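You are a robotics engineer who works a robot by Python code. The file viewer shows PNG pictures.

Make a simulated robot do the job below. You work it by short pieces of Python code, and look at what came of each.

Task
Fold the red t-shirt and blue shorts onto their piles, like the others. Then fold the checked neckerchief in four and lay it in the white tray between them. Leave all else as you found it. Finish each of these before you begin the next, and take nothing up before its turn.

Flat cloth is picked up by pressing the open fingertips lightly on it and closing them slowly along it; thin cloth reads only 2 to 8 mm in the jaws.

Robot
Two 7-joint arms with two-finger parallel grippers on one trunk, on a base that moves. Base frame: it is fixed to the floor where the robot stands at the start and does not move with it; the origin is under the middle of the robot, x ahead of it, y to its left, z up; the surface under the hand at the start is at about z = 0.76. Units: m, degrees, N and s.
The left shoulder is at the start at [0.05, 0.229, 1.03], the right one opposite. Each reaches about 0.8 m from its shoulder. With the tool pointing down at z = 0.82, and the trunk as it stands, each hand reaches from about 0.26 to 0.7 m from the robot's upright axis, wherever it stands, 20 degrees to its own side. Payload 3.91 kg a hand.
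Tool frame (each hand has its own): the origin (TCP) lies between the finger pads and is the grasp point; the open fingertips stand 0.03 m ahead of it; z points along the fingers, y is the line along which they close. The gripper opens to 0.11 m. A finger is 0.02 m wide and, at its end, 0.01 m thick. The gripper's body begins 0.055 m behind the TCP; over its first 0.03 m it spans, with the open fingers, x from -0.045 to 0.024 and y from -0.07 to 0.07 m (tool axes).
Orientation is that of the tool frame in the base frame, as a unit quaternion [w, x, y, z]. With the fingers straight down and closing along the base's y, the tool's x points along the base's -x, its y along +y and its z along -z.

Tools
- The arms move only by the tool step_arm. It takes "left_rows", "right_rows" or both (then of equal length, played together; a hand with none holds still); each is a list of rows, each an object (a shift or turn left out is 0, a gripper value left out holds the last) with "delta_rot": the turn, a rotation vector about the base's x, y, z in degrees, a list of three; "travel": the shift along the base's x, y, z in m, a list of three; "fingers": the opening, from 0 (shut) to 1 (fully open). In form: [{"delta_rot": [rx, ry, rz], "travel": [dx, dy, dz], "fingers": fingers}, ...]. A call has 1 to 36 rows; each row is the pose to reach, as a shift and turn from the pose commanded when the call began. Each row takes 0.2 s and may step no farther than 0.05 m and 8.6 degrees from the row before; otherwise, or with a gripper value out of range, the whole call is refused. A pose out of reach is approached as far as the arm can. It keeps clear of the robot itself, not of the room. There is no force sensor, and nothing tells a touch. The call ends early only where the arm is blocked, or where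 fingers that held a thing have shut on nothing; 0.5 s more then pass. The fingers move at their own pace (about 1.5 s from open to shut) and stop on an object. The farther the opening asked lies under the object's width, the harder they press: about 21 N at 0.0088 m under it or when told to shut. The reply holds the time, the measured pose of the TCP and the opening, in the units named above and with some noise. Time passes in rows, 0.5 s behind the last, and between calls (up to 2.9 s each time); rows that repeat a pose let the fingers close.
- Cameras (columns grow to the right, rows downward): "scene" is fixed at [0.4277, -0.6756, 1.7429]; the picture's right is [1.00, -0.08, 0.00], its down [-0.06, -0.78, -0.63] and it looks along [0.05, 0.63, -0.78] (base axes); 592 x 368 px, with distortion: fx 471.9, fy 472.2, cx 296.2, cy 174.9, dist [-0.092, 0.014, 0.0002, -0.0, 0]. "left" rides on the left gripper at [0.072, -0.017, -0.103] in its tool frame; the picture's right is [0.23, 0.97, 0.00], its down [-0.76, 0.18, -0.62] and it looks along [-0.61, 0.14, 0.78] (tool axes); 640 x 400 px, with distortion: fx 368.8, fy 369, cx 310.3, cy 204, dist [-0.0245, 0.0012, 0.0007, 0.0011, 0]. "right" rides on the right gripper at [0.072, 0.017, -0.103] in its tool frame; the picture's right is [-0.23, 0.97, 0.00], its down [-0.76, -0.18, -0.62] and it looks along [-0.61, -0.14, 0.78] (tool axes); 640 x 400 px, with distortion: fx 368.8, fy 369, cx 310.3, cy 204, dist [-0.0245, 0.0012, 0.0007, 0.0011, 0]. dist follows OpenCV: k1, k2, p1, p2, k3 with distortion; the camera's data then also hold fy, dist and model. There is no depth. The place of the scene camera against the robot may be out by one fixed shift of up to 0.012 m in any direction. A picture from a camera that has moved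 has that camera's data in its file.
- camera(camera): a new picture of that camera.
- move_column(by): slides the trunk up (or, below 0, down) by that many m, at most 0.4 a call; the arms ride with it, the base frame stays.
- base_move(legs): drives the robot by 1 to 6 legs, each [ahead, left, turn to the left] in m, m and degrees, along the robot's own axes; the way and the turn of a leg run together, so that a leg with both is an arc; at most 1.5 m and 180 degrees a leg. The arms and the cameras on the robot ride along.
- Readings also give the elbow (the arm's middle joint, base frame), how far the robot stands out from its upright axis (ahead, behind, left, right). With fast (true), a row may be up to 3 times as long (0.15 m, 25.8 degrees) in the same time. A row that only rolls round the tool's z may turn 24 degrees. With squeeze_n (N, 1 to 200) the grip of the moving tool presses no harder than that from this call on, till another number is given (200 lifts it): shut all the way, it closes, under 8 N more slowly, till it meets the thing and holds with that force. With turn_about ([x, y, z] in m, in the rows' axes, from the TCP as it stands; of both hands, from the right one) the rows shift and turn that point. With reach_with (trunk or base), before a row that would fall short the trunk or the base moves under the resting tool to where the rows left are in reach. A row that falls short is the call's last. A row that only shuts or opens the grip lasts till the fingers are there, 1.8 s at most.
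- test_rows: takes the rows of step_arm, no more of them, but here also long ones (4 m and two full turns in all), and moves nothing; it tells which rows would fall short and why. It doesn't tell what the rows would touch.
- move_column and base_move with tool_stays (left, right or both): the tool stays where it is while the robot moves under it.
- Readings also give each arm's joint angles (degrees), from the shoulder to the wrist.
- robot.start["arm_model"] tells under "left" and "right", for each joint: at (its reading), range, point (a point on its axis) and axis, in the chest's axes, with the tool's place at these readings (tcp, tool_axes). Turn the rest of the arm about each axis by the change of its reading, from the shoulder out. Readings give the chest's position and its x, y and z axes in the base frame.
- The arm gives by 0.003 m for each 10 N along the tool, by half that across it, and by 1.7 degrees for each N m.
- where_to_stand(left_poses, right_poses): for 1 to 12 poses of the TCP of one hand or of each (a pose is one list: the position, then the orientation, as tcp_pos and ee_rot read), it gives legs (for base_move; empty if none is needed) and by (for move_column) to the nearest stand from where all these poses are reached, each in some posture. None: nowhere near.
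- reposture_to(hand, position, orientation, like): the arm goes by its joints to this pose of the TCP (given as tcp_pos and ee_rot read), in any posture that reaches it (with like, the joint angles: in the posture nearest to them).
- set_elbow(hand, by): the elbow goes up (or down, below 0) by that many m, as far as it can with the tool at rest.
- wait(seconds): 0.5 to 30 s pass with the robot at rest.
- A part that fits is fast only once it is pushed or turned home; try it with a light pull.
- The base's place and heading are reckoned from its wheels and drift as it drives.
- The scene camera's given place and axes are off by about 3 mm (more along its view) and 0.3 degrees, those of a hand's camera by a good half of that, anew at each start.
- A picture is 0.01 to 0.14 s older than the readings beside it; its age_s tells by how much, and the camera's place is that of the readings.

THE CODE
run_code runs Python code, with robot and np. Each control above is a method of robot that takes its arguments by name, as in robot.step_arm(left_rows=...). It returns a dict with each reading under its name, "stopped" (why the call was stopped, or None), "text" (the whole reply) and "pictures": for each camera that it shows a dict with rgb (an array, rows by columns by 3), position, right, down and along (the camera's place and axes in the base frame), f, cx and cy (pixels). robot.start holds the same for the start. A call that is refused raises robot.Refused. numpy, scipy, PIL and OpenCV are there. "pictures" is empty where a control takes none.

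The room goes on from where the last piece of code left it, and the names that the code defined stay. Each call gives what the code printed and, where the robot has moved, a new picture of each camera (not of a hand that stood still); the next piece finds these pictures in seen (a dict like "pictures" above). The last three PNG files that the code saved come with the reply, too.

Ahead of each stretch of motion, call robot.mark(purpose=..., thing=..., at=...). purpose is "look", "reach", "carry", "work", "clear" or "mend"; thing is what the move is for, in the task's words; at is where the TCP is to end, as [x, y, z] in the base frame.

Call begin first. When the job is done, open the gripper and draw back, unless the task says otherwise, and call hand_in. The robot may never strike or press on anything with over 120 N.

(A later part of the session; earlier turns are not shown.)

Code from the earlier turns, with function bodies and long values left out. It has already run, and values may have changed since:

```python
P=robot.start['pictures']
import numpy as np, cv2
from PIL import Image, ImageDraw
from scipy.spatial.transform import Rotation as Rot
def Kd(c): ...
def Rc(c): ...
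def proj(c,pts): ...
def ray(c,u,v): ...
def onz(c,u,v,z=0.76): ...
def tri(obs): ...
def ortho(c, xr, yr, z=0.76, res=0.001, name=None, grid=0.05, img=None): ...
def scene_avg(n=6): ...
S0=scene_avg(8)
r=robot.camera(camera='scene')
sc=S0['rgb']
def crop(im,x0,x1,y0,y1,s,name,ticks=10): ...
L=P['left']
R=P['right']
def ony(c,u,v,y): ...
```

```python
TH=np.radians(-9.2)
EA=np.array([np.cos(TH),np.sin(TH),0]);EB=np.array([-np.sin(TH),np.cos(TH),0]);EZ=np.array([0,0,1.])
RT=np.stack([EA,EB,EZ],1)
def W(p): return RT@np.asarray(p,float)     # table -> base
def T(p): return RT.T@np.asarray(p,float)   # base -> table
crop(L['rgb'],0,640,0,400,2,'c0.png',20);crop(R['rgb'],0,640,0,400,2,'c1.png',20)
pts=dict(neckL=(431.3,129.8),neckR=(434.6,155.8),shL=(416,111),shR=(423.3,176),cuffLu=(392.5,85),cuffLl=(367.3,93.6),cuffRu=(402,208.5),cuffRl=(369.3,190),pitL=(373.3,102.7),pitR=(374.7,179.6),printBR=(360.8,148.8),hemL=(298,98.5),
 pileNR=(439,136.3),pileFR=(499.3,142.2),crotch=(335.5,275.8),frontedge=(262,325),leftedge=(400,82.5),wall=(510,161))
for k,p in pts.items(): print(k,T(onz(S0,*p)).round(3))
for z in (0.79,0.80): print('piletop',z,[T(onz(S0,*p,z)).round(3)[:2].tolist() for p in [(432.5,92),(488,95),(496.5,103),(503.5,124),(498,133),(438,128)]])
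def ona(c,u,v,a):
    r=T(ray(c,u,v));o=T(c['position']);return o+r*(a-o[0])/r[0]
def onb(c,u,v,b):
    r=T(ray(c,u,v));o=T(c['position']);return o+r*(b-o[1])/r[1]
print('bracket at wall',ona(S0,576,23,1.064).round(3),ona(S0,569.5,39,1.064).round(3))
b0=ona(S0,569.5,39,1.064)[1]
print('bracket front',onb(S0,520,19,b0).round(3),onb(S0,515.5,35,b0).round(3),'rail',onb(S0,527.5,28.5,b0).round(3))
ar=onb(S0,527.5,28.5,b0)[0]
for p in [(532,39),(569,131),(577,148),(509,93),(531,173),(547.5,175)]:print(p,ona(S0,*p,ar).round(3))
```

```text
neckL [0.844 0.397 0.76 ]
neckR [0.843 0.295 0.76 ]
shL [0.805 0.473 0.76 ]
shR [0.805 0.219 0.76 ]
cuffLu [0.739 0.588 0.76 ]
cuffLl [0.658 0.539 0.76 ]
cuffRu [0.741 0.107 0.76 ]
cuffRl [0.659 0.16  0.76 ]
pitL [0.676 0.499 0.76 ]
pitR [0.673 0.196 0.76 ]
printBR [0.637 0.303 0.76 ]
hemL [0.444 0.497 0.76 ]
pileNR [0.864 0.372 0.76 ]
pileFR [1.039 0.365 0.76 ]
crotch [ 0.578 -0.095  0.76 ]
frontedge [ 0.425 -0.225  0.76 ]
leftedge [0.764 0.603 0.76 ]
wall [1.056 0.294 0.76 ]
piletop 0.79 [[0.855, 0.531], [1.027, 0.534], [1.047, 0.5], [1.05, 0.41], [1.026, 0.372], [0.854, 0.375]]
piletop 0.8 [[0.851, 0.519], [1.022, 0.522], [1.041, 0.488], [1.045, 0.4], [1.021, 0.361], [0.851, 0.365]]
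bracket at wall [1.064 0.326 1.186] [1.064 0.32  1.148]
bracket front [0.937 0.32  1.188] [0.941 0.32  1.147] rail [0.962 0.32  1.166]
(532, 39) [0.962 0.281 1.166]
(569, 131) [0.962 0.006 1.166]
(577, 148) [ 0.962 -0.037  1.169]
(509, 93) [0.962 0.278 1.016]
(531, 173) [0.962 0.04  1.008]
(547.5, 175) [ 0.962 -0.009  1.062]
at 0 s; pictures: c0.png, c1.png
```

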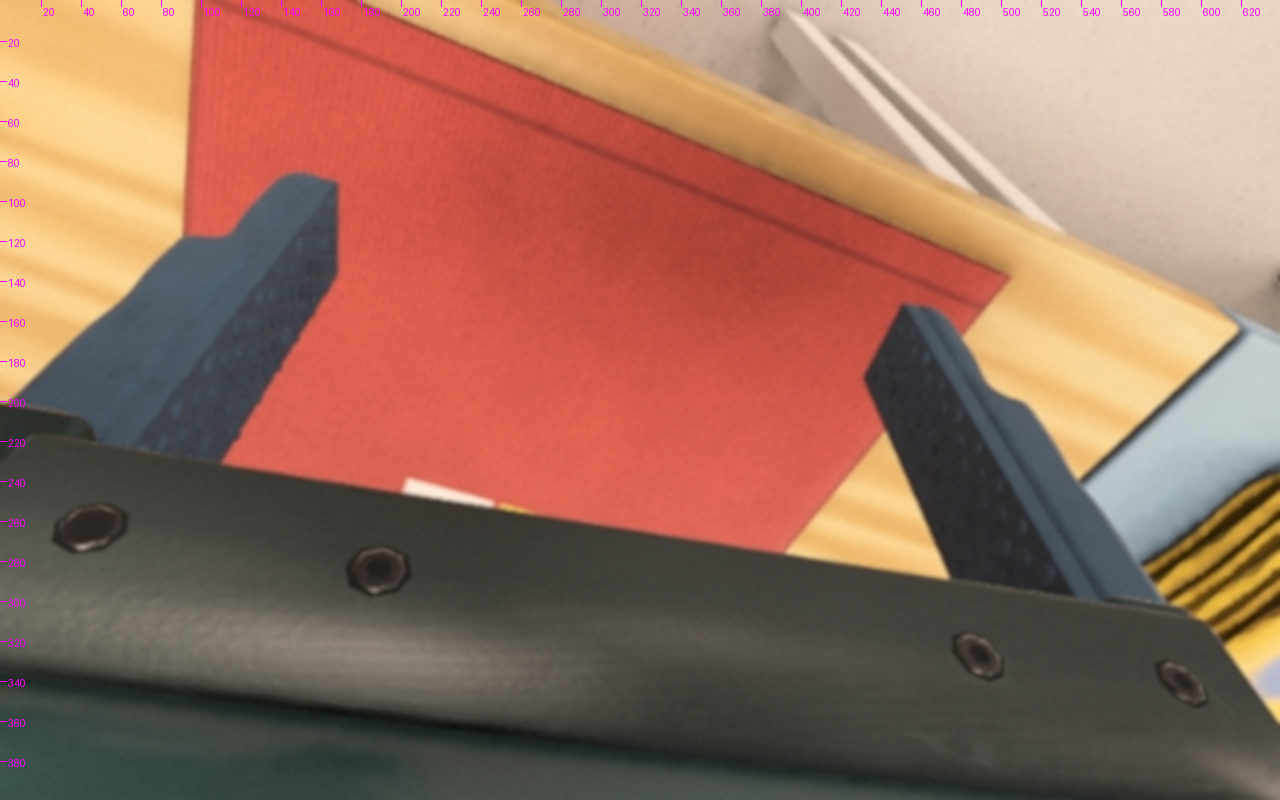

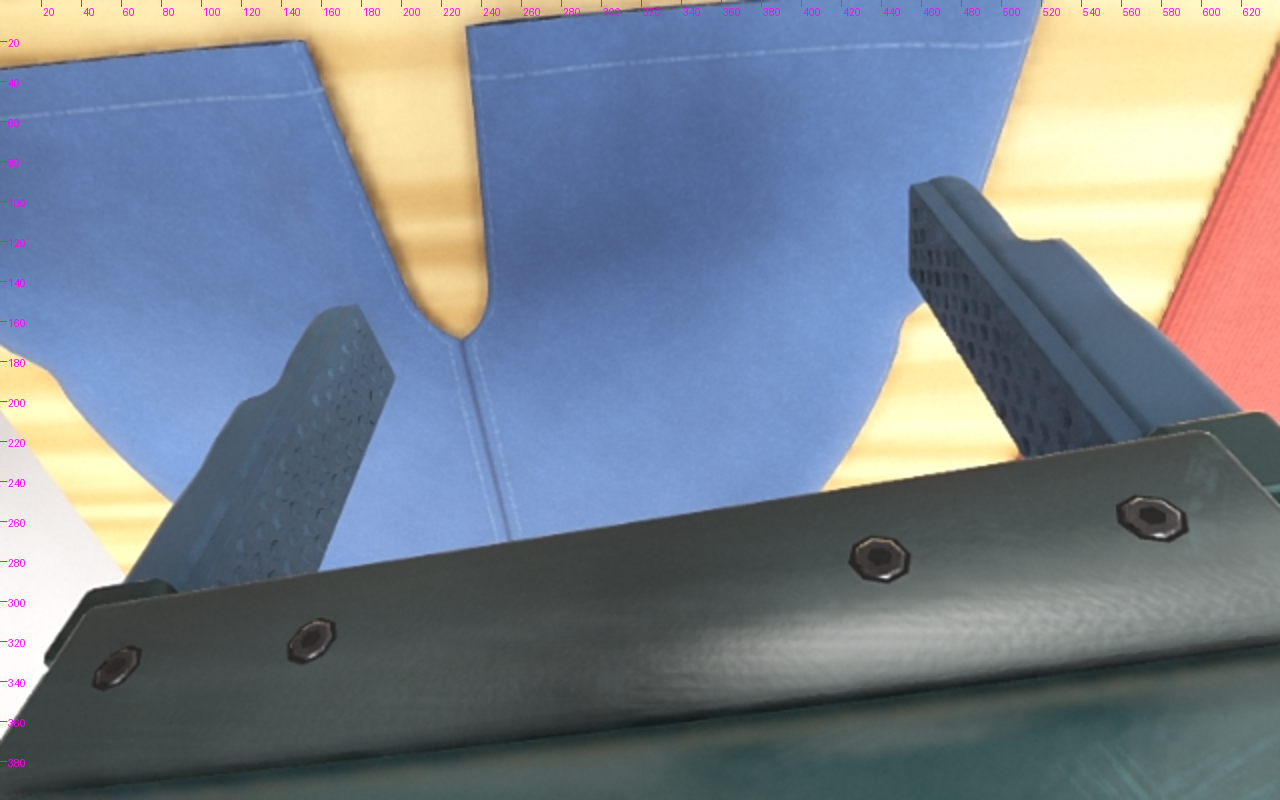

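```python
from scipy.spatial.transform import Slerp
R0=np.diag([-1.,1,-1])
def rz(d): return Rot.from_euler('z',d,degrees=True).as_matrix()
def ry(d): return Rot.from_euler('y',d,degrees=True).as_matrix()
def rx(d): return Rot.from_euler('x',d,degrees=True).as_matrix()
def ori(yaw=0,fa=0,fb=0):
    # table frame; fingers lean toward +a by fa, then toward +b by fb
    return rx(fb)@ry(-fa)@rz(yaw)@R0
def q2R(q): return Rot.from_quat([q[1],q[2],q[3],q[0]]).as_matrix()
def R2q(M): q=Rot.from_matrix(M).as_quat();return [q[3],q[0],q[1],q[2]]
TIP=0.03
class St: pass
st=St()
def sync(r):
    st.last=r
    st.cmd={h:(T(r[h+'_tcp_pos']),RT.T@q2R(r[h+'_ee_rot'])) for h in('left','right')}
sync(robot.start); st.f={'left':1.0,'right':1.0}
def tip(pose): return pose[0]+TIP*pose[1][:,2]
def at(tp,M): return (np.asarray(tp,float)-TIP*M[:,2],M)    # pose from fingertip point
def mtip(r,h): return tip((T(r[h+'_tcp_pos']),RT.T@q2R(r[h+'_ee_rot'])))
def torows(h,poses,fs=None):
    p0,M0=st.cmd[h];rows=[]
    for i,(p,M) in enumerate(poses):
        row={'travel':[float(v) for v in W(p-p0)],'delta_rot':[float(v) for v in W(Rot.from_matrix(M@M0.T).as_rotvec(degrees=True))]}
        if fs is not None and fs[i] is not None: row['fingers']=float(np.clip(fs[i],0,1))
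        rows.append(row)
    return rows
def stand_now():
    x,y,hd=st.last['robot x, y, heading'];p=T([x,y,0]);return (p[0],p[1],hd-np.degrees(TH))
def rebase(pose,stand,dz=0):
    # where the pose would be if the robot, at 'stand', were carried to where it is now
    n=stand_now();Q=rz(n[2]-stand[2])
    return (Q@(pose[0]-np.array([stand[0],stand[1],dz]))+np.array([n[0],n[1],0]),Q@pose[1])
def test(Lp=None,Rp=None,stand=None,dz=0):
    kw={}
    for h,ps in(('left',Lp),('right',Rp)):
        if ps: kw[h+'_rows']=torows(h,[rebase(p,stand,dz) if stand else p for p in ps])
    try: return robot.test_rows(**kw)['text']
    except robot.Refused as e: return 'REFUSED '+str(e)
# arm model
AM=robot.start['arm_model']
def fk(h,q):
    m=AM[h];M=np.eye(3);t=np.zeros(3);pts=[];axs=[]
    for i in range(7):
        ax=np.array(m['axis'][i]);ax=ax/np.linalg.norm(ax);p=np.array(m['point'][i])
        pts.append(M@p+t);axs.append(M@ax)
        Ri=Rot.from_rotvec(ax*np.radians(q[i]-m['at'][i])).as_matrix()
        t=M@(p-Ri@p)+t;M=M@Ri
    return M@np.array(m['tcp'])+t,M@Rot.from_matrix(np.array(m['tool_axes']).T).as_matrix(),np.array(pts),np.array(axs)
def ik(h,pose,stand,q0,cz=1.03,it=60):
    Q=rz(-stand[2]);p=Q@(pose[0]-np.array([stand[0],stand[1],cz]));M=Q@pose[1]
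    q=np.array(q0,float);rg=np.array(AM[h]['range'])
    for k in range(it):
        pc,Mc,pts,axs=fk(h,q)
        e=np.r_[p-pc,0.3*Rot.from_matrix(M@Mc.T).as_rotvec()]
        if np.linalg.norm(e)<1e-4:break
        J=np.vstack([np.cross(axs,pc-pts).T,0.3*axs.T])
        dq=np.degrees(J.T@np.linalg.solve(J@J.T+1e-4*np.eye(6),e));dq*=min(1,15/np.abs(dq).max())
        q=np.clip(q+dq,rg[:,0],rg[:,1])
    return q,np.linalg.norm(e),pts
print(stand_now())
print('legs',[T(onz(L,*p,0)).round(3) for p in [(384,16),(394,4),(410,19),(420,16)]])
for nm,c,pc,ps in [('printBR',L,(203.5,238.8),(360.8,148.8)),('crotch',R,(230,169),(335.5,275.8)),('legR',R,(151,19.5),(283.2,282)),('legL',R,(233,12.5),(286.3,261.5)),('notch',R,(452,157),(337,210.7))]:
    print(nm,[ (T(onz(S0,*ps,z))-T(onz(c,*pc,z))).round(4)[:2] for z in (0.755,0.76,0.765,0.77)])
print('hemL',T(onz(L,504.5,138)),'corner',T(onz(L,621,163)), 'sideR',T(onz(L,92,115)),T(onz(R,640,20)))
ZT=0.76
bl=0.415
stand=(0.145,0.39,0)
Lp=[at([0.80,bl,ZT+0.03],ori(180,25)),at([0.80,bl,ZT],ori(180,25))]
Rp=[at([0.455,bl,ZT+0.03],ori(0,-15)),at([0.455,bl,ZT],ori(0,-15))]
print(test(Lp,Rp,stand))
```

```text
(np.float64(-0.0017128928020546442), np.float64(-0.0006826406438744979), np.float64(9.100000000000001))
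legs [array([0.486, 0.54 , 0.   ]), array([0.453, 0.549, 0.   ]), array([0.467, 0.605, 0.   ]), array([0.451, 0.624, 0.   ])]
printBR [array([-0.006 ,  0.0203]), array([-0.0013,  0.0156]), array([0.0035, 0.011 ]), array([0.0082, 0.0064])]
crotch [array([0.0075, 0.0162]), array([0.0103, 0.0121]), array([0.0132, 0.008 ]), array([0.0161, 0.0039])]
legR [array([0.0074, 0.0183]), array([0.0086, 0.0138]), array([0.0098, 0.0093]), array([0.0111, 0.0048])]
legL [array([0.0089, 0.017 ]), array([0.0102, 0.0132]), array([0.0114, 0.0095]), array([0.0126, 0.0058])]
notch [array([0.0029, 0.0142]), array([0.0058, 0.0127]), array([0.0087, 0.0112]), array([0.0117, 0.0097])]
hemL [0.43412841 0.48764996 0.76      ] corner [0.41461219 0.59611176 0.76      ] sideR [0.53870606 0.17923007 0.76      ] [0.47469332 0.18049693 0.76      ]
every row is in reach
at 0 s; pictures: scene
```

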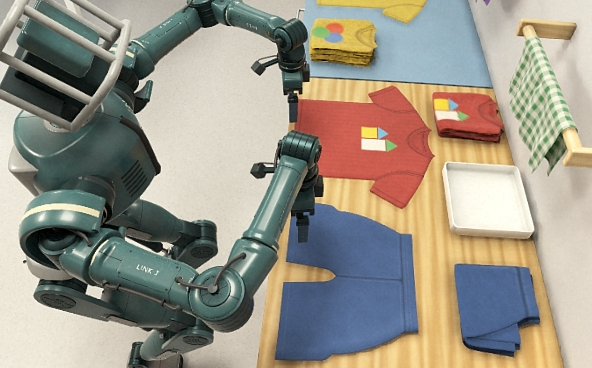

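```python
SOFF=W([0.009,0.010,0])
def fix(c): c=dict(c);c['position']=np.array(c['position'])-SOFF;return c
S0f=fix(S0)
for k,p in pts.items(): print(k,T(onz(S0f,*p,0.764)).round(3),end='; ')
print()
def step1(b1,bend,ccw=True,tf=25,tn=15,side=1,af=0.805,an=0.455,acend=0.61,H=0.34):
    half=(af-an)/2;far=[];near=[]
    def add(c,phi,z,tf_,tn_,lean=0):
        Q=rx(lean)@rz(phi);d=rz(phi)@np.array([half,0,0])
        far.append(at(np.array([c[0],c[1],z])+d,Q@ori(180*(1),tf_)));near.append(at(np.array([c[0],c[1],z])-d,Q@ori(0,-tn_)))
    c0=((af+an)/2,b1);s=1 if ccw else -1
    add(c0,0,ZT+0.04,tf,tn);add(c0,0,ZT,tf,tn);add(c0,0,ZT+H,tf,tn)
    c1=(acend,bend-side*0.33)
    for k in range(1,5):
        u=k/4;add((c0[0]+(c1[0]-c0[0])*u,c0[1]+(c1[1]-c0[1])*u),s*180*u,ZT+H,tf+(tn-tf)*u,tn+(tf-tn)*u)
    add((acend,bend-side*0.165),s*180,ZT+H/2,tn,tf,-side*15)
    add((acend,bend),s*180,ZT+0.005,tn,tf,-side*30)
    return (far,near) if ccw else (near,far)
def half_turn_fix(ps,h,sgn):
    # insert a middle pose so that the first half turn of the hand goes the wanted way round
    p0,M0=st.cmd[h]
    return ps
for ccw in (True,False):
  for side,b1,bend in ((1,0.413,0.45),(-1,0.255,0.29)):
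    for sb in (0.27,0.33,0.39):
        Lp,Rp=step1(b1,bend,ccw,side=side)
        print(ccw,side,sb,test(Lp,Rp,(0.15,sb,0),dz=0.1)[:400])
```

```text
neckL [0.834 0.383 0.764]; neckR [0.833 0.281 0.764]; shL [0.795 0.459 0.764]; shR [0.795 0.206 0.764]; cuffLu [0.729 0.573 0.764]; cuffLl [0.648 0.524 0.764]; cuffRu [0.731 0.094 0.764]; cuffRl [0.649 0.147 0.764]; pitL [0.666 0.484 0.764]; pitR [0.664 0.182 0.764]; printBR [0.627 0.29  0.764]; hemL [0.435 0.483 0.764]; pileNR [0.854 0.358 0.764]; pileFR [1.028 0.351 0.764]; crotch [ 0.569 -0.107  0.764]; frontedge [ 0.417 -0.236  0.764]; leftedge [0.754 0.588 0.764]; wall [1.045 0.281 0.764]; 
True 1 0.27 left hand would fall short: row 4, 5, 6, 7 (row 4: joint 6, 7 at its end (1 is at the shoulder); short by 0.027 m and 133.0 degrees; another posture of the arm reaches the last pose; with reach_with the robot looks for a place from which the rows are in reach)
right hand would fall short: row 5, 6, 7, 9 (row 5: joint 6, 7 at its end (1 is at the shoulder); short by 0.095 m and 26.0 degrees; no cle
True 1 0.33 left hand would fall short: row 4, 5, 6, 7 (row 4: joint 4 at its end (1 is at the shoulder); short by 0.032 m and 163.0 degrees; another posture of the arm reaches the last pose; with reach_with the robot looks for a place from which the rows are in reach)
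right hand would fall short: row 5, 6, 7, 9 (row 5: joint 6, 7 at its end (1 is at the shoulder); short by 0.107 m and 29.0 degrees; no clear 
True 1 0.39 left hand would fall short: row 4, 5, 6, 7, 8 (row 4: the arm is stretched; short by 0.037 m and 185.0 degrees; another posture of the arm reaches the last pose; with reach_with the robot looks for a place from which the rows are in reach)
right hand would fall short: row 5, 6, 7, 9 (row 5: joint 6, 7 at its end (1 is at the shoulder); short by 0.123 m and 33.0 degrees; no clear posture reaches th
True -1 0.27 left hand would fall short: row 4, 5, 6, 7 (row 4: the arm is stretched; short by 0.114 m and 171.0 degrees; another posture of the arm reaches the last pose; with reach_with the robot looks for a place from which the rows are in reach)
right hand would fall short: row 5, 6, 7, 8, 9 (row 5: joint 6, 7 at its end (1 is at the shoulder); short by 0.063 m and 24.0 degrees; another posture of the arm 
True -1 0.33 left hand would fall short: row 2, 3, 4, 5, 6, 7 (row 2: joint 2 at its end (1 is at the shoulder); short by 0.021 m and 0.0 degrees; another posture of the arm reaches the last pose; with reach_with the robot looks for a place from which the rows are in reach)
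right hand would fall short: row 5, 6, 7, 8, 9 (row 5: joint 6, 7 at its end (1 is at the shoulder); short by 0.067 m and 25.0 degrees; an
True -1 0.39 left hand would fall short: row 1, 2, 3, 4, 5, 6, 9 (row 1: joint 2 at its end (1 is at the shoulder); short by 0.033 m and 13.0 degrees; the last pose is in reach with the trunk moved by -0.05 m; with reach_with the robot looks for a place from which the rows are in reach)
right hand would fall short: row 5, 6, 7, 8, 9 (row 5: joint 6, 7 at its end (1 is at the shoulder); short by 0.077 m and 29.
False 1 0.27 left hand would fall short: row 5, 6, 7, 8, 9 (row 5: joint 6, 7 at its end (1 is at the shoulder); short by 0.081 m and 31.0 degrees; another posture of the arm reaches the last pose; with reach_with the robot looks for a place from which the rows are in reach)
right hand would fall short: row 1, 2, 3, 4, 6, 7, 8, 9 (row 1: joint 2 at its end (1 is at the shoulder); short by 0.035 m and 17.0 degr
False 1 0.33 left hand would fall short: row 5, 6, 7, 8, 9 (row 5: joint 6, 7 at its end (1 is at the shoulder); short by 0.069 m and 27.0 degrees; another posture of the arm reaches the last pose; with reach_with the robot looks for a place from which the rows are in reach)
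right hand would fall short: row 2, 3, 4, 5, 6, 9 (row 2: joint 2 at its end (1 is at the shoulder); short by 0.039 m and 0.0 degrees; no
False 1 0.39 left hand would fall short: row 5, 6, 7, 8, 9 (row 5: joint 6, 7 at its end (1 is at the shoulder); short by 0.062 m and 25.0 degrees; another posture of the arm reaches the last pose; with reach_with the robot looks for a place from which the rows are in reach)
right hand would fall short: row 4, 5, 6, 7 (row 4: joint 4 at its end (1 is at the shoulder); short by 0.11 m and 180.0 degrees; another
False -1 0.27 left hand would fall short: row 5, 6, 7 (row 5: joint 6, 7 at its end (1 is at the shoulder); short by 0.143 m and 36.0 degrees; no clear posture reaches the last pose from here; it does with the base 0.1 m ahead and 0.0 to the left; it does with the tool turned by [-10.0, -7.0, -9.0] degrees about the base axes; with reach_with the robot looks for a place from which the rows are in reach)
right h
False -1 0.33 left hand would fall short: row 5, 6, 7, 9 (row 5: joint 6, 7 at its end (1 is at the shoulder); short by 0.124 m and 31.0 degrees; no clear posture reaches the last pose from here; it does with the base 0.071 m ahead and -0.071 to the left; it does with the tool turned by [-19.0, -14.0, -18.0] degrees about the base axes; with reach_with the robot looks for a place from which the rows are in reac
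False -1 0.39 left hand would fall short: row 5, 6, 7, 9 (row 5: joint 6, 7 at its end (1 is at the shoulder); short by 0.109 m and 28.0 degrees; no clear posture reaches the last pose from here; it does with the base 0.2 m ahead and 0.0 to the left; with reach_with the robot looks for a place from which the rows are in reach)
right hand would fall short: row 4, 5, 6, 7 (row 4: the arm is stretched; short by 0.
at 0 s; pictures: scene
```

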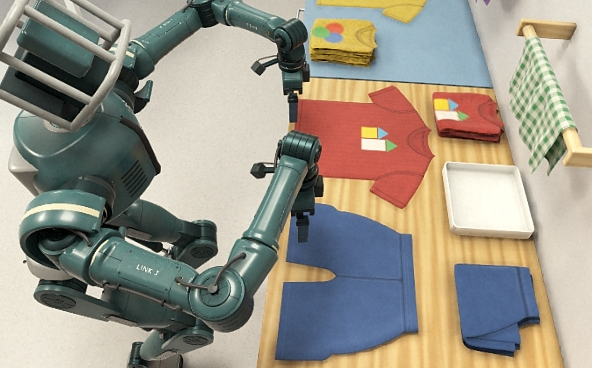

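```python
import re,time,itertools
def short(t):
    if t.startswith('every'): return 'OK'
    return ' | '.join(re.sub(r'\(1 is at the shoulder\)','',l.split('; another')[0].split('; no clear')[0].split('; with reach')[0].split('; the last')[0])[:130] for l in t.split('\n'))
def step1(b1,bend,ccw=True,tf=25,tn=15,side=1,af=0.805,an=0.455,acend=0.61,H=0.33,lean=35,cmid=0.58,tfh=30,tnh=0):
    half=(af-an)/2;far=[];near=[];s=1 if ccw else -1
    def add(c,phi,z,tf_,tn_,lb=0,la=0):
        Q=rx(lb)@rz(phi)@rx(-s*la);d=rz(phi)@np.array([half,0,0])
        far.append(at(np.array([c[0],c[1],z])+d,Q@ori(0,tf_)));near.append(at(np.array([c[0],c[1],z])-d,Q@ori(180,-tn_)))
    c0=((af+an)/2,b1)
    add(c0,0,ZT+0.04,tf,tn);add(c0,0,ZT,tf,tn);add((c0[0]-0.0,b1-side*0.05),0,ZT+H*0.6,tfh,tnh,0,lean*0.3)
    c1=(acend,bend-side*0.30);cs=(c0[0],b1-side*0.08)
    for k in range(1,7):
        u=k/6;w=np.sin(np.pi*u)
        add((cs[0]+(c1[0]-cs[0])*u+(cmid-acend)*w,cs[1]+(c1[1]-cs[1])*u),s*180*u,ZT+H,tfh+(tnh-tfh)*u-15*w,tnh+(tfh-tnh)*u-15*w,0,lean*max(w,0.3))
    add((acend,bend-side*0.15),s*180,ZT+H/2,tn,tf,-side*15)
    add((acend,bend),s*180,ZT+0.005,tn,tf,-side*30)
    Lp,Rp=(far,near) if ccw else (near,far)
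    # way in: the near hand makes its half turn inward
    def mid(h,p,yaw): return at((tip(p)+np.array([0.05,0,0.08])),ori(yaw))
    Lp=[mid('left',Lp[0],0 if ccw else 90)]+Lp;Rp=[mid('right',Rp[0],-90 if ccw else 0)]+Rp
    return Lp,Rp
t0=time.time()
for ccw in (True,False):
  for side,b1,bend in ((1,0.413,0.45),(-1,0.255,0.29)):
    for sb in (0.30,0.38):
      for dz in (0.1,0.18):
        Lp,Rp=step1(b1,bend,ccw,side=side)
        print(ccw,side,sb,dz,short(test(Lp,Rp,(0.16,sb,0),dz=dz)))
print(time.time()-t0)
```

```text
True 1 0.3 0.1 left hand would fall short: row 1, 2 (row 1: the arm is stretched; short by 0.05 m and 0.0 degrees | right hand would fall short: row 1, 2, 12 (row 1: the arm would meet the other arm; short by 0.011 m and 4.0 degrees
True 1 0.3 0.18 left hand would fall short: row 1, 2 (row 1: the arm is stretched; short by 0.062 m and 0.0 degrees | right hand would fall short: row 12 (row 12: joint 2 at its end ; short by 0.157 m and 10.0 degrees
True 1 0.38 0.1 left hand would fall short: row 1, 2, 10, 11 (row 1: the arm is stretched; short by 0.074 m and 0.0 degrees | right hand would fall short: row 12 (row 12: joint 2 at its end ; short by 0.064 m and 4.0 degrees
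True 1 0.38 0.18 left hand would fall short: row 1, 2, 10, 11 (row 1: the arm is stretched; short by 0.087 m and 0.0 degrees | right hand would fall short: row 6, 7, 12 (row 6: joint 4 at its end ; short by 0.047 m and 16.0 degrees
True -1 0.3 0.1 left hand would fall short: row 1, 2, 11, 12 (row 1: the arm is stretched; short by 0.108 m and 0.0 degrees | right hand would fall short: row 10, 11 (row 10: joint 2 at its end ; short by 0.132 m and 30.0 degrees
True -1 0.3 0.18 left hand would fall short: row 1, 2, 3, 8, 9, 11, 12 (row 1: the arm is stretched; short by 0.12 m and 0.0 degrees | right hand would fall short: row 10, 11 (row 10: joint 2 at its end ; short by 0.115 m and 26.0 degrees
True -1 0.38 0.1 left hand would fall short: row 1, 2, 3, 4, 11, 12 (row 1: joint 4 at its end ; short by 0.153 m and 0.0 degrees | right hand would fall short: row 10, 11 (row 10: joint 2 at its end ; short by 0.048 m and 11.0 degrees
True -1 0.38 0.18 left hand would fall short: row 1, 2, 3, 4, 8, 9, 11, 12 (row 1: the arm is stretched; short by 0.164 m and 0.0 degrees | right hand would fall short: row 10, 11 (row 10: joint 2 at its end ; short by 0.031 m and 7.0 degrees
False 1 0.3 0.1 left hand would fall short: row 2, 3, 4 (row 2: joint 7 at its end ; short by 0.036 m and 107.0 degrees | right hand would fall short: row 1, 2, 3, 4, 11, 12 (row 1: joint 2 at its end ; short by 0.13 m and 0.0 degrees
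False 1 0.3 0.18 left hand would fall short: row 2, 3, 4 (row 2: joint 7 at its end ; short by 0.036 m and 106.0 degrees | right hand would fall short: row 1, 2, 3, 4, 8, 9, 11, 12 (row 1: the arm is stretched; short by 0.144 m and 0.0 degrees
False 1 0.38 0.1 left hand would fall short: row 2, 3, 4, 10, 11 (row 2: joint 7 at its end ; short by 0.033 m and 99.0 degrees | right hand would fall short: row 1, 2, 11, 12 (row 1: the arm is stretched; short by 0.091 m and 0.0 degrees
False 1 0.38 0.18 left hand would fall short: row 2, 3, 4, 10, 11 (row 2: joint 7 at its end ; short by 0.033 m and 99.0 degrees | right hand would fall short: row 1, 2, 3, 8, 9, 10, 11, 12 (row 1: the arm is stretched; short by 0.105 m and 0.0 degrees
False -1 0.3 0.1 left hand would fall short: row 2, 3, 4, 12 (row 2: joint 7 at its end ; short by 0.032 m and 94.0 degrees | right hand would fall short: row 1, 2, 9, 10, 11 (row 1: the arm is stretched; short by 0.063 m and 0.0 degrees
False -1 0.3 0.18 left hand would fall short: row 2, 3, 4, 6, 7, 12 (row 2: joint 7 at its end ; short by 0.032 m and 95.0 degrees | right hand would fall short: row 1, 2, 9, 10, 11 (row 1: the arm is stretched; short by 0.077 m and 0.0 degrees
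False -1 0.38 0.1 left hand would fall short: row 1, 2, 3, 4, 12 (row 1: the arm would meet the other arm; short by 0.034 m and 8.0 degrees | right hand would fall short: row 1, 2, 10, 11 (row 1: the arm is stretched; short by 0.045 m and 0.0 degrees
False -1 0.38 0.18 left hand would fall short: row 1, 2, 3, 4, 12 (row 1: the arm would meet the other arm; short by 0.031 m and 6.0 degrees | right hand would fall short: row 1, 2, 10 (row 1: the arm is stretched; short by 0.059 m and 0.0 degrees
44.060063123703
at 0 s; pictures: scene
```

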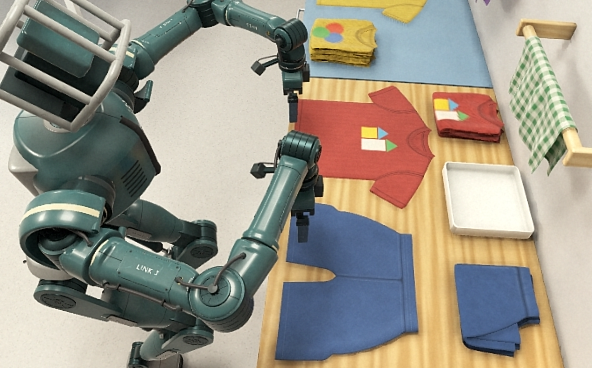

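```python
def step1(b1=0.413,af=0.797,an=0.452,tf=20,tn=20,bc=0.36,aend=0.49,H=0.335,lean=40):
    half=(af-an)/2;Lp=[];Rp=[]
    def add(c,phi,z,tf_,tn_,la=0):
        Q=rz(-phi)@rx(la);d=rz(-phi)@np.array([half,0,0])
        Rp.append(at(np.array([c[0],c[1],z])+d,Q@ori(0,tf_)));Lp.append(at(np.array([c[0],c[1],z])-d,Q@ori(180,-tn_)))
    c0=((af+an)/2,b1)
    add(c0,0,ZT+0.04,tf,tn);add(c0,0,ZT,tf,tn)
    add((c0[0],b1-0.03),0,ZT+0.15,tf+5,tn-10,0)
    add((c0[0]+0.02,b1-0.05),25,ZT+0.28,tf+5,tn-15,15)
    add((0.72,bc),60,ZT+H,10,0,30)
    add((aend+0.325,bc),90,ZT+H,0,0,lean+10)
    add((aend+0.16,bc),90,ZT+0.16,0,0,lean)
    add((aend,bc),90,ZT+0.005,0,0,20)
    # flap 2
    for (aR,aL,z,la) in((0.70,0.66,0.06,0),(aend+0.29,aend+0.215,0,0),(aend+0.16,aend+0.15,0.1,0),(aend+0.03,aend+0.09,0.015,20)):
        Rp.append(at([aR,bc-0.09,ZT+z],ori(-90,la)));Lp.append(at([aL,bc+0.175,ZT+z],ori(90,la)))
    Lp=[at([0.52,0.56,ZT+0.1],ori(90))]+Lp;Rp=[at([0.72,0.30,ZT+0.1],ori(0,10))]+Rp
    return Lp,Rp
for sa,sb,hd,dz in [(0.177,0.30,15,0),(0.177,0.30,15,0.08),(0.177,0.33,9,0),(0.177,0.33,9,0.08),(0.16,0.33,9,0.08),(0.19,0.33,9,0.12),(0.177,0.37,5,0.08)]:
    Lp,Rp=step1();print(sa,sb,hd,dz,short(test(Lp,Rp,(sa,sb,hd),dz=dz)))
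```

```text
0.177 0.3 15 0 right hand would fall short: row 9, 10 (row 9: joint 4 at its end ; short by 0.17 m and 18.0 degrees
0.177 0.3 15 0.08 right hand would fall short: row 9 (row 9: joint 4 at its end ; short by 0.167 m and 18.0 degrees
0.177 0.33 9 0 right hand would fall short: row 9 (row 9: joint 4 at its end ; short by 0.143 m and 15.0 degrees
0.177 0.33 9 0.08 right hand would fall short: row 9 (row 9: joint 4 at its end ; short by 0.118 m and 12.0 degrees
0.16 0.33 9 0.08 OK
0.19 0.33 9 0.12 OK
0.177 0.37 5 0.08 right hand would fall short: row 9 (row 9: joint 4 at its end ; short by 0.095 m and 10.0 degrees
at 0 s; pictures: scene
```

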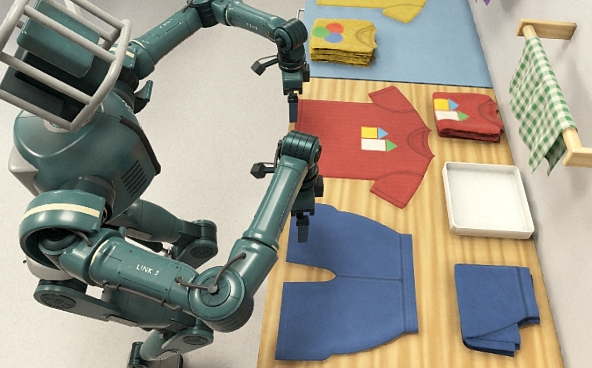

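```python
from scipy.interpolate import PchipInterpolator
def ang(A,B): return np.degrees(Rot.from_matrix(A@B.T).magnitude())
def resample(fn,step=0.035,dstep=7.5,n=400,ease=True):
    # fn(s), s in 0..1 -> tuple of poses; gives rows of about equal length, slower at both ends
    S=np.linspace(0,1,n);Ps=[fn(s) for s in S]
    d=[0]+[max(max(np.linalg.norm(a[0]-b[0])/step,ang(a[1],b[1])/dstep) for a,b in zip(Ps[i],Ps[i-1])) for i in range(1,n)]
    cum=np.cumsum(d)+np.arange(n)*1e-9;tot=cum[-1]
    N=max(1,int(np.ceil(tot+(1.0 if ease and tot>1 else 0))))
    w=np.ones(N)
    if ease and N>2: w[0]=w[-1]=0.5
    ss=np.interp(np.cumsum(w)/w.sum()*tot,cum,S)
    return [fn(s) for s in ss],ss
def spline(keys):
    K=np.array(keys,float);return PchipInterpolator(np.linspace(0,1,len(K)),K)
def posepath(poses):
    # smooth path of the fingertip through poses
    n=len(poses);t=np.linspace(0,1,n);sp=PchipInterpolator(t,np.array([tip(p) for p in poses]));sl=Slerp(t,Rot.from_matrix([p[1] for p in poses]))
    return lambda s: at(sp(s),sl(min(max(s,0),1)).as_matrix())
def show(r):
    print('t %.1f stopped:'%r['t'],r['stopped'])
    for h in('left','right'):
        print(' ',h,'tip',mtip(r,h).round(4),'cmd',tip(st.cmd[h]).round(4),'rot err %.1f'%ang(RT.T@q2R(r[h+'_ee_rot']),st.cmd[h][1]),'open',r[h+'_opening'],'q',r[h+'_joint angles'])
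def play(Lp=None,Rp=None,Lf=None,Rf=None,quiet=False,**kw):
    n=len(Lp or Rp);i=0;k=int(np.ceil(n/36));size=int(np.ceil(n/k))
    while i<n:
        a={}
        for h,ps,fs in(('left',Lp,Lf),('right',Rp,Rf)):
            if ps: a[h+'_rows']=torows(h,ps[i:i+size],fs[i:i+size] if fs is not None else None)
        r=robot.step_arm(**a,**kw);st.last=r
        for h,ps,fs in(('left',Lp,Lf),('right',Rp,Rf)):
            if ps:
                st.cmd[h]=ps[i:i+size][-1]
                if fs is not None and fs[i:i+size][-1] is not None: st.f[h]=fs[i:i+size][-1]
        if r['stopped'] or 'short' in r['text']:
            print(r['text']);show(r);sync(r);return r
        i+=size
    if not quiet: show(r)
    return r
def mk(Lw=None,Rw=None,Lf=None,Rf=None,step=0.04,dstep=8,ease=True):
    hs=[(h,w,f) for h,w,f in(('left',Lw,Lf),('right',Rw,Rf)) if w]
    fns=[posepath([st.cmd[h]]+list(w)) for h,w,f in hs]
    ps,ss=resample(lambda s:tuple(f(s) for f in fns),step,dstep,ease=ease)
    out={}
    for j,(h,w,f) in enumerate(hs):
        out[h[0].upper()+'p']=[p[j] for p in ps]
        if f is not None:
            ff=[st.f[h]]+list(f) if np.ndim(f) else [st.f[h]]+[f]*len(w)
            out[h[0].upper()+'f']=list(np.interp(ss,np.linspace(0,1,len(ff)),ff))
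    return out
def go(*a,**k): return play(**mk(*a,**k))
def thin(ps,n=30):
    if ps is None: return None
    idx=np.unique(np.linspace(0,len(ps)-1,min(n,len(ps))).round().astype(int));return [ps[i] for i in idx]
def mark(purpose,thing,p): robot.mark(purpose=purpose,thing=thing,at=[float(v) for v in W(p)])
def pair1(k,half):
    ca,cb,phi,z,tf,tn,la=k
    Q=rz(-phi)@rx(la);d=rz(-phi)@np.array([half,0,0]);c=np.array([ca,cb,z])
    return at(c-d,Q@ori(180,-tn)),at(c+d,Q@ori(0,tf))
def keys1(ca=0.622,b1=0.413,z0=0.765,bc=0.36,aend=0.515):
    return [(ca,b1,0,z0,20,20,0),(ca,b1-0.02,0,z0+0.12,24,12,0),(ca+0.02,b1-0.05,20,z0+0.25,25,5,12),(0.72,bc,60,z0+0.325,10,0,30),(aend+0.30,bc,90,z0+0.32,0,0,48),(aend+0.14,bc,90,z0+0.145,0,0,38),(aend,bc,90,z0+0.006,0,0,25)]
sp=spline(keys1());ps,ss=resample(lambda s:pair1(sp(s),0.175),0.035,7.5);print(len(ps))
L0=[at([0.52,0.56,ZT+0.1],ori(90)),at([0.447,0.413,0.80],ori(180,-20))];R0_=[at([0.72,0.30,ZT+0.1],ori(0,10)),at([0.797,0.413,0.80],ori(0,20))]
for sa,sb,hd,dz in [(0.165,0.33,9,0),(0.165,0.33,9,0.05),(0.165,0.33,9,0.1),(0.15,0.33,9,0.1),(0.18,0.33,9,0.1),(0.165,0.31,9,0.1),(0.165,0.35,9,0.1)]:
    print(sa,sb,hd,dz,short(test(L0+thin([p[0] for p in ps],24),R0_+thin([p[1] for p in ps],24),(sa,sb,hd),dz=dz)))
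```

```text
33
0.165 0.33 9 0 right hand would fall short: row 24, 25, 26 (row 24: joint 4 at its end ; short by 0.005 m and 0.0 degrees
0.165 0.33 9 0.05 right hand would fall short: row 25, 26 (row 25: joint 4 at its end ; short by 0.047 m and 4.0 degrees
0.165 0.33 9 0.1 OK
0.15 0.33 9 0.1 OK
0.18 0.33 9 0.1 OK
0.165 0.31 9 0.1 OK
0.165 0.35 9 0.1 OK
at 0 s; pictures: scene
```

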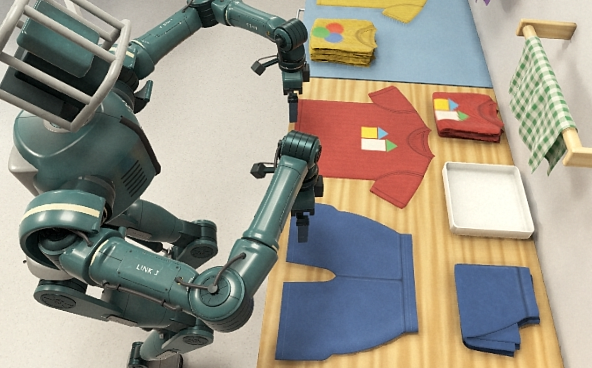

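```python
def drive(a,b,hd=None,**kw):
    x,y,h0=st.last['robot x, y, heading'];d=rz(-h0)@(W([a,b,0])-np.array([x,y,0]))
    turn=0 if hd is None else hd+np.degrees(TH)-h0
    if abs(turn)>0.01:   # a leg with a turn is an arc: undo that
        t=np.radians(turn);d=rz(-turn/2)@d*(t/2)/np.sin(t/2)
    r=robot.base_move(legs=[[float(d[0]),float(d[1]),float(turn)]],**kw);sync(r);return r
mark('reach','red t-shirt',[0.79,0.413,0.83])
r=robot.move_column(by=0.1);sync(r)
r=drive(0.165,0.33);print(r['text']);print(stand_now())
```

```text
t: 5.0
left_tcp_pos: [0.6954, 0.533, 1.0199]
left_ee_rot: [0.004, 0.004, 1.0, -0.001]
left_opening: 0.1099
left_joint angles: [98.9, 49.9, -87.5, 97.6, -83.2, 98.1, -131.8]
left_elbow: [0.484, 0.7429, 1.163]
right_tcp_pos: [0.6874, 0.1785, 1.0133]
right_ee_rot: [-0.002, 0.007, 1.0, 0.0]
right_opening: 0.1099
right_joint angles: [95.7, 30.5, -84.2, 94.5, -84.2, 98.3, -114.9]
right_elbow: [0.5421, -0.08, 1.1578]
trunk travel left (down, up): [-0.349, 0.154]
robot x, y, heading: [0.2153, 0.2923, -0.4]
stands out: [0.52, 0.3, 0.52, 0.43]
chest position: [0.2184, 0.2913, 1.1289]
chest axes: [[1.0, -0.0068, 0.0002], [0.0068, 1.0, 0.0001], [-0.0002, -0.0001, 1.0]]
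(np.float64(0.16579716670789096), np.float64(0.3229623499908864), np.float64(8.8))
at 5 s; pictures: scene, right, left
```

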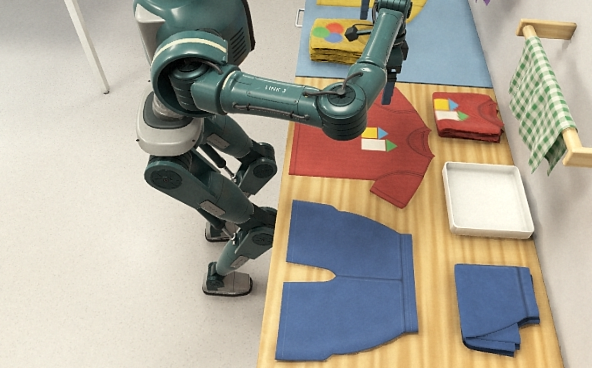

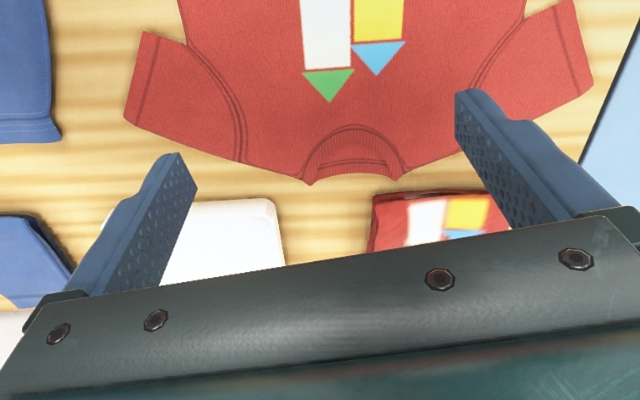

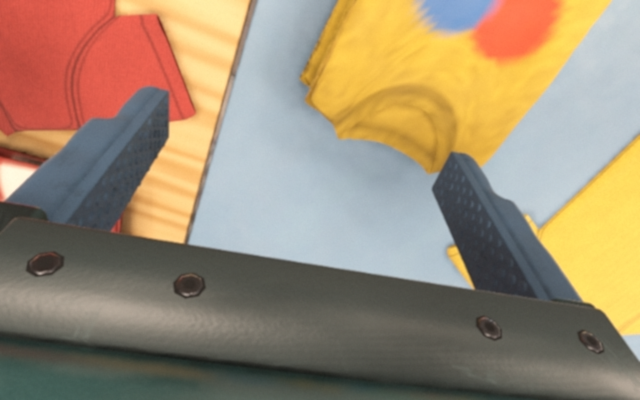

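```python
def orthoT(c,ar,br,z=0.764,res=0.001,name=None,grid=0.05,marks=()):
    As=np.arange(ar[1],ar[0],-res); Bs=np.arange(br[1],br[0],-res)
    X,Y=np.meshgrid(As,Bs,indexing='ij')
    uv=proj(c,np.stack([X.ravel(),Y.ravel(),np.full(X.size,z)],1)@RT.T).astype(np.float32)
    im=cv2.remap(c['rgb'],uv[:,0].reshape(X.shape),uv[:,1].reshape(X.shape),cv2.INTER_CUBIC)
    I=Image.fromarray(im);D=ImageDraw.Draw(I,'RGBA')
    if grid:
        for x in np.arange(np.ceil(ar[0]/grid)*grid,ar[1],grid):
            q=(ar[1]-x)/res;D.line([(0,q),(I.width,q)],fill=(0,0,0,60));D.text((2,q),'%.2f'%x,fill=(0,255,0,255))
        for y in np.arange(np.ceil(br[0]/grid)*grid,br[1],grid):
            q=(br[1]-y)/res;D.line([(q,0),(q,I.height)],fill=(0,0,0,60));D.text((q+2,2),'%.2f'%y,fill=(0,255,0,255))
    for m in marks:
        u=(br[1]-m[1])/res;v=(ar[1]-m[0])/res;D.ellipse([u-4,v-4,u+4,v+4],outline=(0,255,255,255),width=2)
    if name: I.save(name)
    return im
V1=dict(seen)
orthoT(seen['right'],(0.55,1.05),(-0.05,0.65),name='o0.png',res=0.0006)
S1=fix(scene_avg(6))
orthoT(S1,(0.38,1.08),(-0.35,0.65),name='o1.png',res=0.0008)
crop(seen['right']['rgb'],0,640,0,400,2,'c0.png',20)
```

```text
at 5 s; pictures: o0.png, o1.png, c0.png
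```

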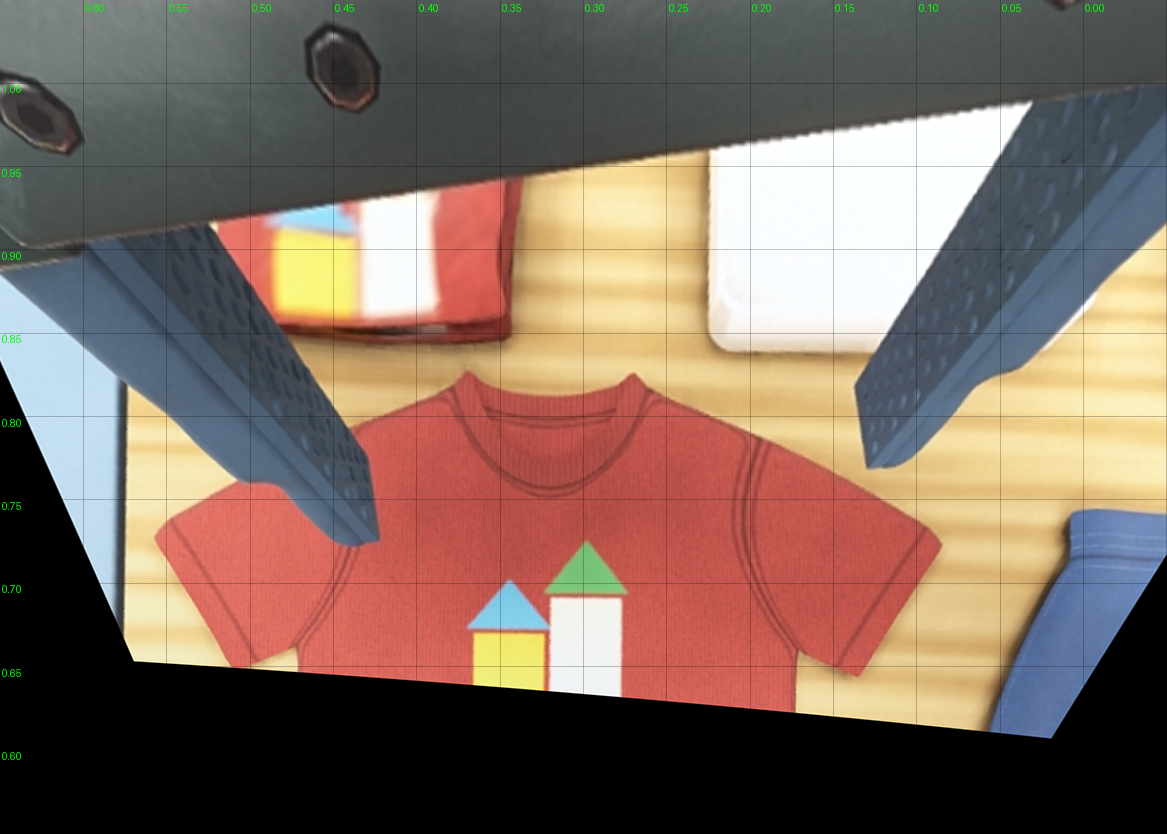

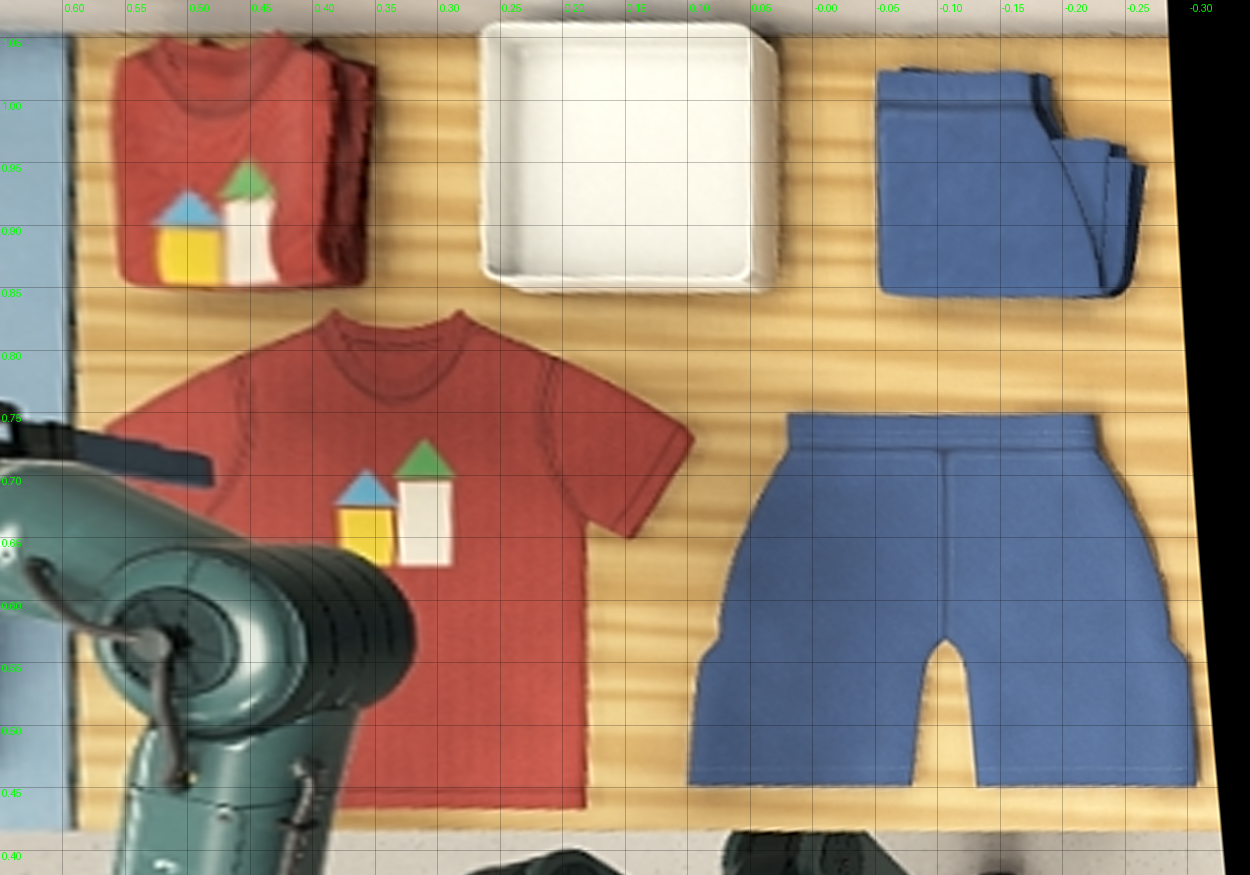

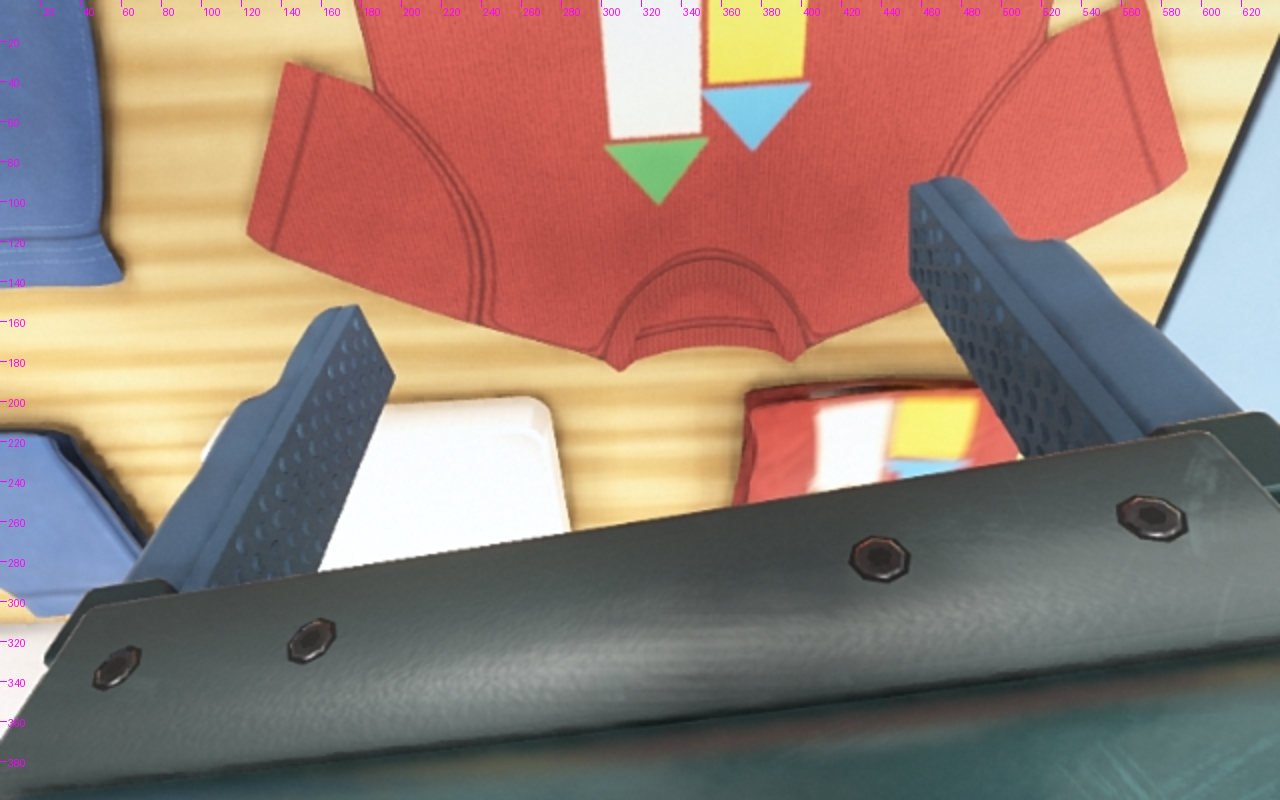

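```python
SOFF=W([0.014,0.022,0])
b1=0.401
m=mk([at([0.52,0.53,0.90],ori(95)),at([0.442,b1,0.80],ori(180,-20))],[at([0.74,0.35,0.90],ori(4,12)),at([0.79,b1,0.80],ori(0,20))],Lf=0.42,Rf=0.42,step=0.045,dstep=8.3)
print(len(m['Lp']));t=test(thin(m['Lp']),thin(m['Rp']));print(t)
if t.startswith('every'):
    mark('reach','red t-shirt',m['Rp'][-1][0]);r=play(**m)
```

```text
22
every row is in reach
t 9.7 stopped: None
  left tip [0.4417 0.4007 0.8   ] cmd [0.442 0.401 0.8  ] rot err 0.3 open 0.0462 q [77.8, 20.3, -100.2, 108.6, -85.6, 83.8, 79.0]
  right tip [0.7906 0.4012 0.7997] cmd [0.79  0.401 0.8  ] rot err 0.2 open 0.0462 q [79.7, 2.7, -97.0, 53.5, -112.6, 69.0, -114.0]
at 10 s; pictures: scene, right, left
```

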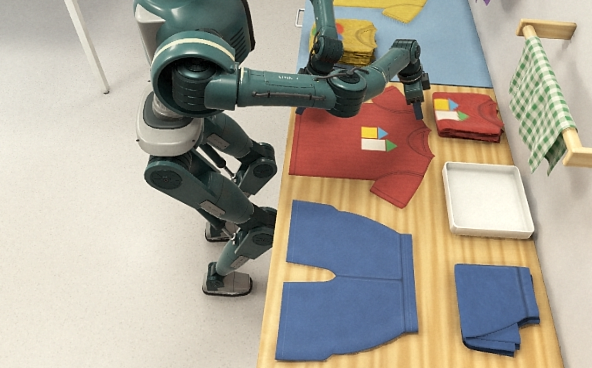

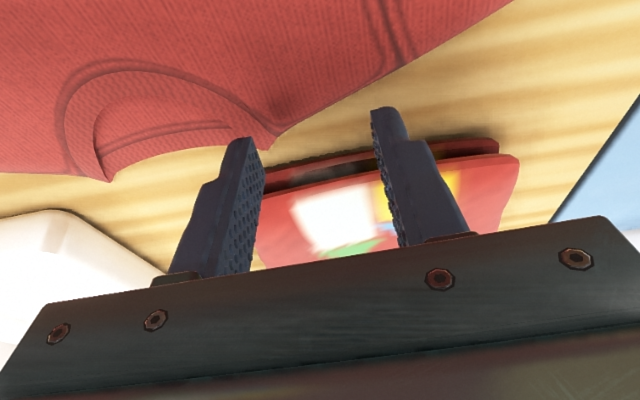

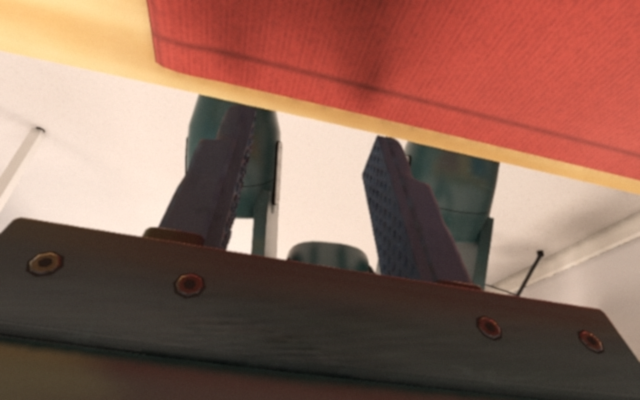

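```python
V2=dict(seen)
print(tri([(V1['right'],309,185),(V2['right'],109,182.5)]),tri([(V1['right'],395,180.5),(V2['right'],267.5,151)]))
for o in [[(V1['right'],309,185),(V2['right'],109,182.5)],[(V1['right'],395,180.5),(V2['right'],267.5,151)],[(V1['right'],402.5,172),(V2['right'],277,137)]]:print(T(tri(o)[0]))
crop(V2['right']['rgb'],0,560,0,280,3,'c0.png',20)
orthoT(V2['right'],(0.70,0.90),(0.22,0.55),z=0.761,name='o0.png',res=0.0004,grid=0.02,marks=[(0.781,b1+0.023),(0.781,b1-0.023)])
orthoT(V2['left'],(0.38,0.56),(0.25,0.55),z=0.761,name='o1.png',res=0.0004,grid=0.02,marks=[(0.451,b1+0.023),(0.451,b1-0.023)])
```

```text
(array([0.86111985, 0.13394817, 0.76200182]), [0.0013543258415730655, 0.0013543258415731894]) (array([0.87754043, 0.23308923, 0.7634779 ]), [0.0010349302523979188, 0.0010349302523982261])
[0.82862684 0.26990196 0.76200182]
[0.8289854  0.37039304 0.7634779 ]
[0.81833371 0.37863447 0.76381505]
at 10 s; pictures: c0.png, o0.png, o1.png
```

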